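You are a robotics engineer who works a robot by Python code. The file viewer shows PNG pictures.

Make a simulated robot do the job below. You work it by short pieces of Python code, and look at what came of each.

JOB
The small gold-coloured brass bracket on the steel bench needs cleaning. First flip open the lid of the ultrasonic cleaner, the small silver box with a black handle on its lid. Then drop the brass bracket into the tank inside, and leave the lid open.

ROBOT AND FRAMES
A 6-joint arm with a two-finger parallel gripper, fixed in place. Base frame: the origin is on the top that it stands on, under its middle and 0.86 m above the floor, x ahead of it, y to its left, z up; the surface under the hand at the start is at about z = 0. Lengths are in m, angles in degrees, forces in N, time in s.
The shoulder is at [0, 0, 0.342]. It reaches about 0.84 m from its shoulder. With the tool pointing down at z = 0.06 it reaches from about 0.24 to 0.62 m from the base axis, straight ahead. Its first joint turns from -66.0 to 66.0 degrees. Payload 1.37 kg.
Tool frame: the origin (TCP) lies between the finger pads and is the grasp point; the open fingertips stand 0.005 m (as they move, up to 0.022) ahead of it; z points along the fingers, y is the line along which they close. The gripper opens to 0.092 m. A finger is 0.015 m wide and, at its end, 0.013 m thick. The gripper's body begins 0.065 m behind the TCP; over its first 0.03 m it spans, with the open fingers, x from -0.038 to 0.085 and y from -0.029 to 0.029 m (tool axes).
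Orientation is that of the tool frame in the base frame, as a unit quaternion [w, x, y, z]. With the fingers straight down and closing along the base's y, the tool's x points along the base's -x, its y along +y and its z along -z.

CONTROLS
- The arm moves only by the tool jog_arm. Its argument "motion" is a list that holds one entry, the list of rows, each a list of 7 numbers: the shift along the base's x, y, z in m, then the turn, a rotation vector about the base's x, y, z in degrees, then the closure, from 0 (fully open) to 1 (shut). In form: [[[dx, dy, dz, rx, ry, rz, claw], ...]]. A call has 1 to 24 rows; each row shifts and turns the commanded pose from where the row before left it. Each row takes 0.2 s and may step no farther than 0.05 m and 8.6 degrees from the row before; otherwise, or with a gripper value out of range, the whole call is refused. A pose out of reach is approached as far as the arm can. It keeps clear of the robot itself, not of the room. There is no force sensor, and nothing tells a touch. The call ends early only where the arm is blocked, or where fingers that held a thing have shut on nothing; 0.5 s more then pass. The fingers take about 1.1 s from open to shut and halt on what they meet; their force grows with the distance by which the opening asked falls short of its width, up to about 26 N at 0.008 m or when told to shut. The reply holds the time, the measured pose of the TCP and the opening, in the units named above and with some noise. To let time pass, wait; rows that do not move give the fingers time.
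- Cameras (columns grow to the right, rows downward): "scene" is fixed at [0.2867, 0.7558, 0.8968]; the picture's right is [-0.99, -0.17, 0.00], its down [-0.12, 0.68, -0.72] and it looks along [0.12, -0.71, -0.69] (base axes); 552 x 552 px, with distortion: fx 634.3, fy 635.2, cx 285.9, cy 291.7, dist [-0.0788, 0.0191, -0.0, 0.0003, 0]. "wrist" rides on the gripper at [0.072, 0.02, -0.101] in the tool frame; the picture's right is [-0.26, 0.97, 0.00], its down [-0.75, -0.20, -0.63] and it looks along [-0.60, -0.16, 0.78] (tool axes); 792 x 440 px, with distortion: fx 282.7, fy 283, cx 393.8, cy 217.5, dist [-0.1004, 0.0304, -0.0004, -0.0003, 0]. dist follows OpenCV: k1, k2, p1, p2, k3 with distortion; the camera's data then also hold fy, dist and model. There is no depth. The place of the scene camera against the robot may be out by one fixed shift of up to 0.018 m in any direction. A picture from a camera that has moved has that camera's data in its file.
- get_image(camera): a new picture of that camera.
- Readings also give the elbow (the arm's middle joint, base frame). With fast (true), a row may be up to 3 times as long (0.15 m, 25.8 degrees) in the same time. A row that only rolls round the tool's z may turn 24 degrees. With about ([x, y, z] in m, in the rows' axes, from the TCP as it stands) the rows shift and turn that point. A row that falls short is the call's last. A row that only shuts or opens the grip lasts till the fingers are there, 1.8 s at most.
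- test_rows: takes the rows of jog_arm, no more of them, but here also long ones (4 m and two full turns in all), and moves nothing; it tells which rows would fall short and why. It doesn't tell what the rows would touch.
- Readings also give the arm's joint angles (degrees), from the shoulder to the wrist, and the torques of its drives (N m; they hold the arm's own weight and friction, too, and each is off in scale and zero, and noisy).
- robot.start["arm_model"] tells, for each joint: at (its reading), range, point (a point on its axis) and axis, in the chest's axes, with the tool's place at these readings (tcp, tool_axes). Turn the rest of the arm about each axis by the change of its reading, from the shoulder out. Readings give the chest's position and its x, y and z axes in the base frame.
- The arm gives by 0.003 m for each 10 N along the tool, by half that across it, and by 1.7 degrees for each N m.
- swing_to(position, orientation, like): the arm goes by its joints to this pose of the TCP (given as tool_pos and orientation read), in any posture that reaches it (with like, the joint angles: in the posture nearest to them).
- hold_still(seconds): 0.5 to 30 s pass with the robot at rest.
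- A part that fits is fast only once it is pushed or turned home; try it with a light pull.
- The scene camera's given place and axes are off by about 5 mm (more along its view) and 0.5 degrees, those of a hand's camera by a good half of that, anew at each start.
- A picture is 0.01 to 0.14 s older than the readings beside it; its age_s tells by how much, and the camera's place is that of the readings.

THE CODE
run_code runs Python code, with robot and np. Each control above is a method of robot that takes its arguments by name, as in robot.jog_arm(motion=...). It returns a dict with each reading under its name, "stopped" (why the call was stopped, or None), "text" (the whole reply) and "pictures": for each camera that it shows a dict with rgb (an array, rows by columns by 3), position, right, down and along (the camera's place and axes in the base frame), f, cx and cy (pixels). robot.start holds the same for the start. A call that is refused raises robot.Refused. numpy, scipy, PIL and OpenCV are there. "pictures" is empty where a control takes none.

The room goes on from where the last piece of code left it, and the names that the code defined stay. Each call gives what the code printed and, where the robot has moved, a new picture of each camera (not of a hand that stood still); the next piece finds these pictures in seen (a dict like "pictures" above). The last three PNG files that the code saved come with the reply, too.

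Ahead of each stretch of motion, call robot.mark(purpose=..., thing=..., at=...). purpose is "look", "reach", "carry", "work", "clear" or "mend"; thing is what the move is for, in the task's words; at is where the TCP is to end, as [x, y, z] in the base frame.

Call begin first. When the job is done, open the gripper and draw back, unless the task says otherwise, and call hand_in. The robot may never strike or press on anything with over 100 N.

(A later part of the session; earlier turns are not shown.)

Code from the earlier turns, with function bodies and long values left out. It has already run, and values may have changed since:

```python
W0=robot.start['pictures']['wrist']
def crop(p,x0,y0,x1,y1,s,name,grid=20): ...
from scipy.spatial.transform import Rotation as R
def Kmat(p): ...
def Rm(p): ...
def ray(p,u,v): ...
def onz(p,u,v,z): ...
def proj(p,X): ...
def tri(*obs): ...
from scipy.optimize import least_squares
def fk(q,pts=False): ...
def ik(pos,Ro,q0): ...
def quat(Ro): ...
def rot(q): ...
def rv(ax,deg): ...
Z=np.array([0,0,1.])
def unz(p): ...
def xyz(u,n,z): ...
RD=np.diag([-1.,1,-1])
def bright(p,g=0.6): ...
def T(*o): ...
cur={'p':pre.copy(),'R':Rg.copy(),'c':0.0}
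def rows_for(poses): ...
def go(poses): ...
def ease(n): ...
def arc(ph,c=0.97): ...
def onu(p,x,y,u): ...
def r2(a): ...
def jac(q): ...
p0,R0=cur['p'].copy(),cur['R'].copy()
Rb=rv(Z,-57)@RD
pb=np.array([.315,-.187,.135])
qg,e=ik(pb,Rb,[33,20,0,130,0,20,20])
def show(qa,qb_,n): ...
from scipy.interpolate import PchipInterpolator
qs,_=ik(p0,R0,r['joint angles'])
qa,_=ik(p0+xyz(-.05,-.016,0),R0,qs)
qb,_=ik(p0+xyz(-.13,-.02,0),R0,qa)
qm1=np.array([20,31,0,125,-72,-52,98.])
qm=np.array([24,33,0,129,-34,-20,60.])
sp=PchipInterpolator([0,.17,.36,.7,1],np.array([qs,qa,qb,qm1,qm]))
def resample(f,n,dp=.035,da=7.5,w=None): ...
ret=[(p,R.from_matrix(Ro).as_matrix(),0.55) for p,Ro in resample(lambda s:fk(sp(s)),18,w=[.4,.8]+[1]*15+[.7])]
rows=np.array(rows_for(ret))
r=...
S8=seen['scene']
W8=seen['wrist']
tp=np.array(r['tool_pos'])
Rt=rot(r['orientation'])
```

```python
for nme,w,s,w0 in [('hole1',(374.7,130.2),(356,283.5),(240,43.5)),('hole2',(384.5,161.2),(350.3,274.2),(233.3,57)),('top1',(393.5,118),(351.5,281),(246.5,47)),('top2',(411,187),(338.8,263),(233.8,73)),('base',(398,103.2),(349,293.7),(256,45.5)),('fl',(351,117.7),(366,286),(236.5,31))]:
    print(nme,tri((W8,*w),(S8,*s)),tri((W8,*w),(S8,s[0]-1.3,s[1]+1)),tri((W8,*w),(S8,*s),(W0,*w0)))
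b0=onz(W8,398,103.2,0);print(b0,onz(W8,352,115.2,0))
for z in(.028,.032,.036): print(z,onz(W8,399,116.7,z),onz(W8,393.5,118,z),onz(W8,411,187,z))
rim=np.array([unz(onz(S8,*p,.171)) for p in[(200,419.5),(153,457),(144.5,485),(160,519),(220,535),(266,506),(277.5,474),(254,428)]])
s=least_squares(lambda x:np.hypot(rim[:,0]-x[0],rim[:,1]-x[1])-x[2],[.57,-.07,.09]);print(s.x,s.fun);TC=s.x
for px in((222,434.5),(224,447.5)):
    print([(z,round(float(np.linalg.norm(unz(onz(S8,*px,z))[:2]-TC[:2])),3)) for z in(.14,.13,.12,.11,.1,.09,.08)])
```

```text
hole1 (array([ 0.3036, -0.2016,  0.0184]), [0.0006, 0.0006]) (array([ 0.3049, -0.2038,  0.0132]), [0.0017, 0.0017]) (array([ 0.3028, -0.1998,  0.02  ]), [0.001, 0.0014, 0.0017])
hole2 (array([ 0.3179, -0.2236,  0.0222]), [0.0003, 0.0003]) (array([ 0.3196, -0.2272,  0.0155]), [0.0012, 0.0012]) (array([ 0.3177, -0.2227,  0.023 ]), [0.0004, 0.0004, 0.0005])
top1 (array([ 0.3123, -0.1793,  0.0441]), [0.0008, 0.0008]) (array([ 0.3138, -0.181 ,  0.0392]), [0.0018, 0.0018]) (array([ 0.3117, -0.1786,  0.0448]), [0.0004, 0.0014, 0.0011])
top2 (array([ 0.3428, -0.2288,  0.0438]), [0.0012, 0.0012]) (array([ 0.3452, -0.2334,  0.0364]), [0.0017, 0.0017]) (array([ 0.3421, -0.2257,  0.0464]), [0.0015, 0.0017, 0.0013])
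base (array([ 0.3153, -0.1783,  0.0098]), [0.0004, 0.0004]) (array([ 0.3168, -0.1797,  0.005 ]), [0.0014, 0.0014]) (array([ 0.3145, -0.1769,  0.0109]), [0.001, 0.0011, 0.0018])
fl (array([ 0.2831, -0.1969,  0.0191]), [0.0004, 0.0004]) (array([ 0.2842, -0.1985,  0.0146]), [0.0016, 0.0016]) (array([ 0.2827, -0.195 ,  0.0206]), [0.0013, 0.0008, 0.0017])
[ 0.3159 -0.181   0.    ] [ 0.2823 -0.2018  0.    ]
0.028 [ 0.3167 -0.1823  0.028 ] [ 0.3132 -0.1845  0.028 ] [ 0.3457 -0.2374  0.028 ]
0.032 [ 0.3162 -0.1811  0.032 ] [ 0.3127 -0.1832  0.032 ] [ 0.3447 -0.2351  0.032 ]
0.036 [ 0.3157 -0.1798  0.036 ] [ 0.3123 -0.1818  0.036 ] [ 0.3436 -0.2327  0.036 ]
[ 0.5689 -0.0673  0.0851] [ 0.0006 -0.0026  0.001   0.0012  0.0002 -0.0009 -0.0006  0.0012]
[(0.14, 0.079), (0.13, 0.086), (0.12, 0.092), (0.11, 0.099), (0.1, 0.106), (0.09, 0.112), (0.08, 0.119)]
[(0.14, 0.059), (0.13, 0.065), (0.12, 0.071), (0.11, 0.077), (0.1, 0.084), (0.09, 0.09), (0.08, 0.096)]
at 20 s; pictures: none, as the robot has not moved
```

```python
Gb=np.array([.3288,-.2072,.036]);Rb2=rv(Z,-58.3)@RD
e=ease(7)
r=go([(pb+(Gb-pb)*np.array([min(1,s*1.25),min(1,s*1.25),s]),rv(Z,-57-1.3*s)@RD,.55+.15*s) for s in e]+[(Gb,Rb2,1.0)])
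```

```text
t: 22.6
tool_pos: [0.3294, -0.2073, 0.0365]
orientation: [-0.001, 0.488, 0.873, 0.0]
grip_width: 0.0078
joint angles: [32.3, 58.3, 0.0, 113.7, -0.4, 8.2, 26.7]
joint torques: [-0.44, -12.08, -1.22, -0.62, -0.01, 0.07, 0.03]
elbow: [0.271, -0.1703, 0.5061]
joints allow a turn about the tool's z of: [150.0, -200.0]
chest position: [-0.0007, -0.0, 0.3424]
chest axes: [[1.0, 0.0, 0.0], [0.0, 1.0, 0.0], [0.0, 0.0, 1.0]]
unz [ 0.0883 -0.379   0.0365] err [ 0.0004 -0.0005  0.0005] [ 0.1101  0.0319 -0.1097]
at 23 s; pictures: scene, wrist
```

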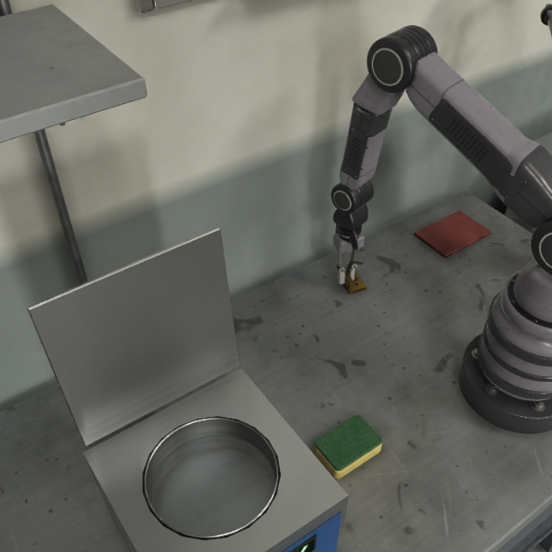

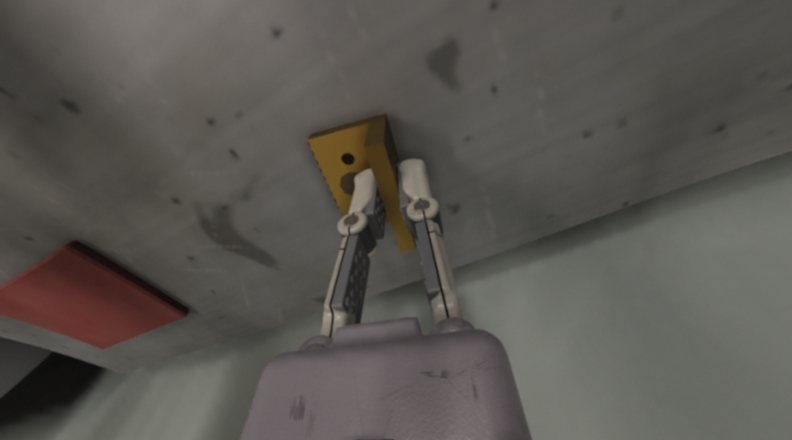

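```python
from scipy.interpolate import CubicSpline
W9=seen['wrist']
wp=np.array([unz(Gb),[.10,-.371,.10],[.21,-.295,.205],[.35,-.15,.255],[.46,-.075,.262],[.573,-.057,.24]])
L=np.r_[0,np.cumsum(np.linalg.norm(np.diff(wp,axis=0),axis=1))];cs=PchipInterpolator(L/L[-1],wp)
def f(s):
    p=xyz(*cs(s));az=np.degrees(np.arctan2(p[1],p[0]))-np.degrees(np.arctan2(Gb[1],Gb[0]))
    return p,rv(Z,az)@Rb2
car=[(p,Ro,1.0) for p,Ro in resample(f,20,w=[.3,.6,.9]+[1]*15+[.7,.4])]
rows=np.array(rows_for(car));print(np.linalg.norm(rows[:,:3],axis=1).max(),np.linalg.norm(rows[:,3:6],axis=1).max())
print('min dist to lid edge',min(np.hypot(max(0,.45-unz(p)[0]),unz(p)[1]+.19) for p,_,_ in car))
t=robot.test_rows(motion=[rows.tolist()])['text'];print(t)
Dp=xyz(.573,-.057,.156)
if 'every row' in t:
    robot.mark(purpose='carry',thing='brass bracket, into the tank',at=Dp.tolist())
    r=go(car)
```

```text
0.039095888526281916 6.05913142964374
min dist to lid edge 0.09516785844991903
every row is in reach
t: 27.0
tool_pos: [0.4468, 0.3619, 0.2396]
orientation: [-0.001, -0.111, 0.994, -0.002]
grip_width: 0.0078
joint angles: [-39.1, 54.2, 0.0, 61.1, -0.1, 64.9, 26.4]
joint torques: [-0.34, -16.4, -1.38, -3.85, 0.03, -0.02, 0.01]
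elbow: [0.2406, 0.1947, 0.5254]
joints allow a turn about the tool's z of: [140.0, -190.0]
chest position: [-0.0007, -0.0, 0.3424]
chest axes: [[1.0, 0.0, 0.0], [0.0, 1.0, 0.0], [0.0, 0.0, 1.0]]
unz [ 0.5721 -0.057   0.2396] err [-0.0009 -0.     -0.0004] [-0.1091  0.2318 -0.1934]
at 27 s; pictures: scene, wrist
```

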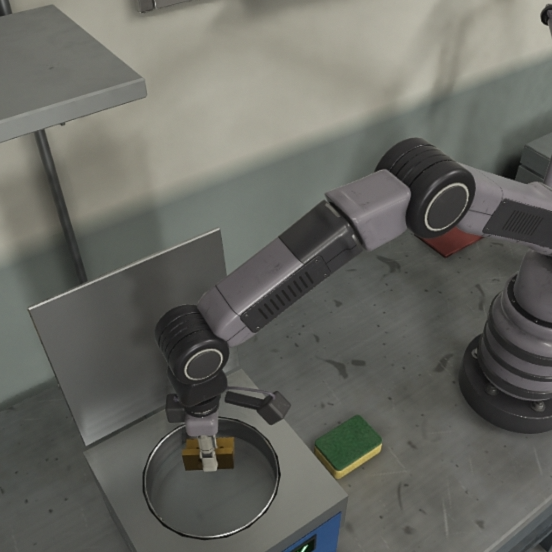

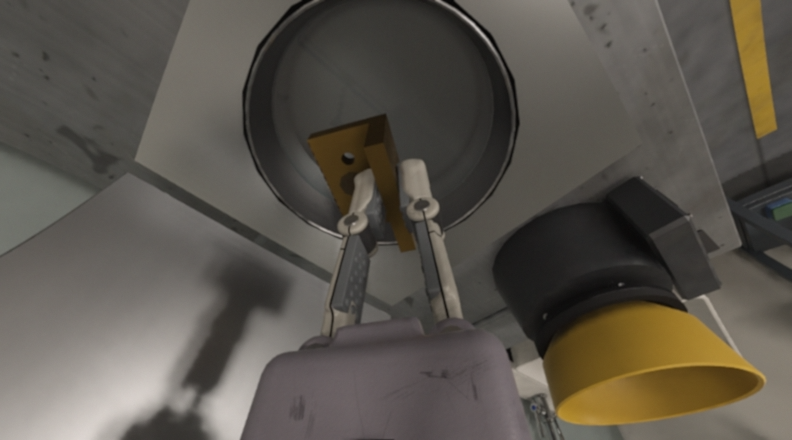

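```python
W10=seen['wrist'];q=bright(W10,.5);q['rgb']=q['rgb'].copy()
for z,col in((.171,(255,0,0)),(.133,(0,255,255)),(.10,(0,255,0))):
    for x,y in proj(W10,[xyz(TC[0]+.084*np.cos(a),TC[1]+.084*np.sin(a),z) for a in np.linspace(0,6.28,40)]):
        if 0<=y<439: q['rgb'][int(round(y)),int(round(x))]=col
crop(q,220,0,540,270,4,'a.png')
```

```text
at 27 s; pictures: a.png
```

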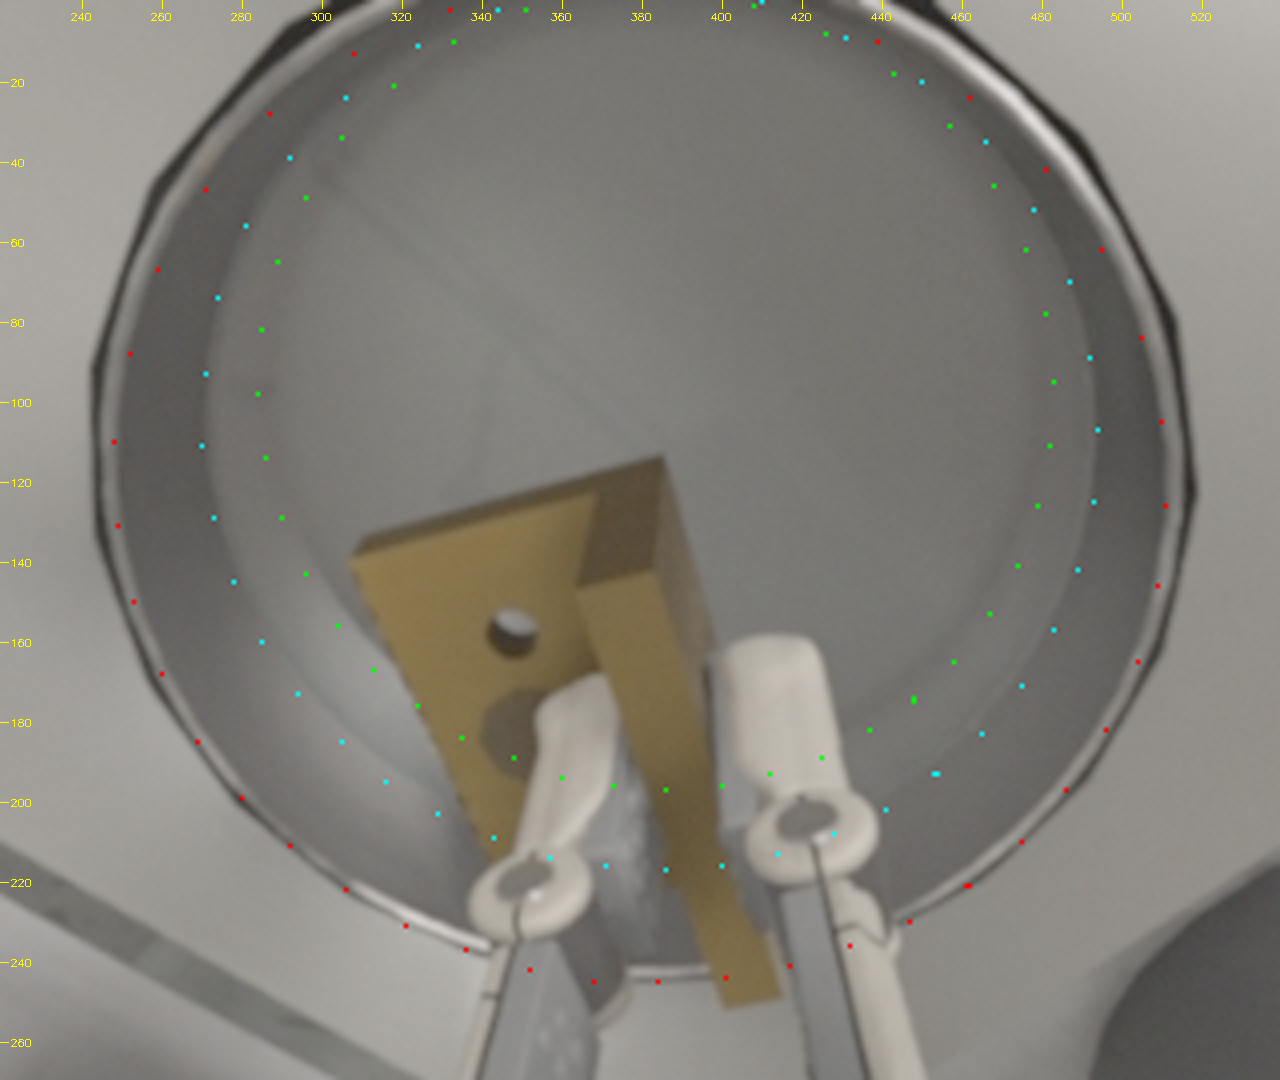

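```python
p1,R1=cur['p'].copy(),cur['R'].copy()
r=go([(p1+(Dp-p1)*s,R1,1.0) for s in ease(6)])
if not r['stopped']:
    pe=xyz(.49,-.03,.32)
    robot.mark(purpose='clear',thing='brass bracket in the tank',at=pe.tolist())
    pm=Dp+Z*.14
    r=go([(Dp,R1,.55)]+[((1-s)**2*Dp+2*s*(1-s)*pm+s*s*pe,R1,float(np.clip(.55*(1.2-1.5*s),0,.55))) for s in ease(9)])
```

```text
t: 28.7
tool_pos: [0.4489, 0.3613, 0.1576]
orientation: [-0.001, -0.111, 0.994, -0.002]
grip_width: 0.0078
joint angles: [-38.9, 61.2, 0.0, 64.0, -0.2, 55.0, 26.3]
joint torques: [-0.18, -16.85, -1.43, -3.58, 0.05, 0.03, 0.0]
elbow: [0.2564, 0.2059, 0.4919]
joints allow a turn about the tool's z of: [140.0, -190.0]
chest position: [-0.0007, -0.0, 0.3424]
chest axes: [[1.0, 0.0, 0.0], [0.0, 1.0, 0.0], [0.0, 0.0, 1.0]]
unz [ 0.5732 -0.0589  0.1576] err [ 0.0002 -0.0019  0.0016] [-0.1091  0.2318 -0.1934]
t: 31.8
tool_pos: [0.3695, 0.3236, 0.3197]
orientation: [0.002, -0.113, 0.994, -0.001]
grip_width: 0.0921
joint angles: [-41.3, 34.5, 0.0, 83.7, -0.2, 61.6, 28.4]
joint torques: [-0.24, -11.22, -1.24, -3.86, 0.07, 0.1, 0.02]
elbow: [0.1713, 0.1496, 0.6187]
joints allow a turn about the tool's z of: [140.0, -200.0]
chest position: [-0.0007, -0.0, 0.3424]
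chest axes: [[1.0, 0.0, 0.0], [0.0, 1.0, 0.0], [0.0, 0.0, 1.0]]
unz [ 0.4903 -0.0299  0.3197] err [ 0.0003  0.0001 -0.0003] [-0.2317 -0.1091  0.0343]
at 32 s; pictures: scene, wrist
```

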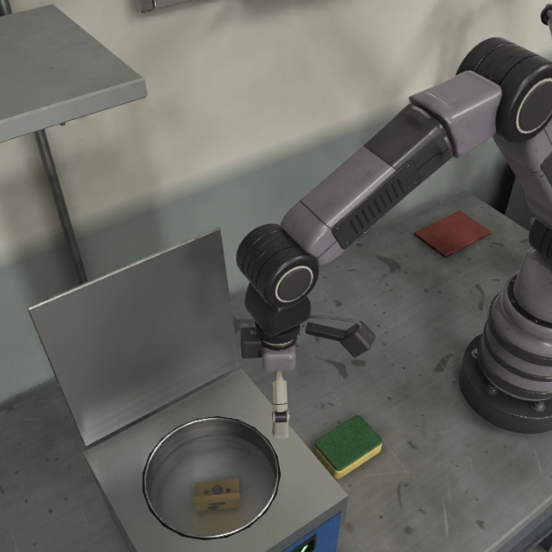

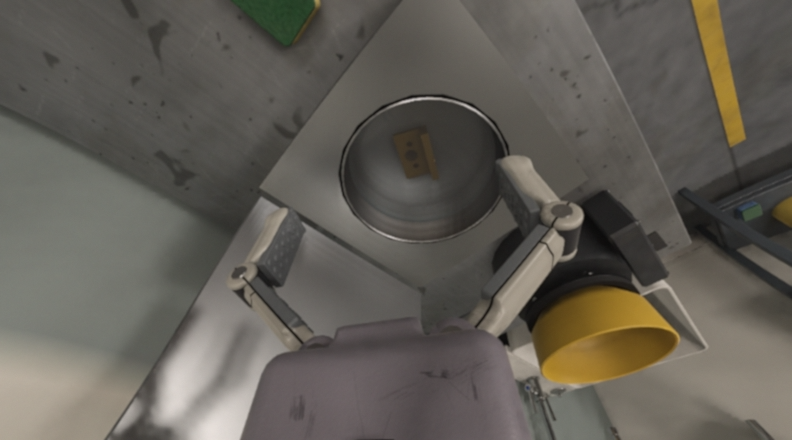

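Request:
hand_in()

```text
Handed in.
```

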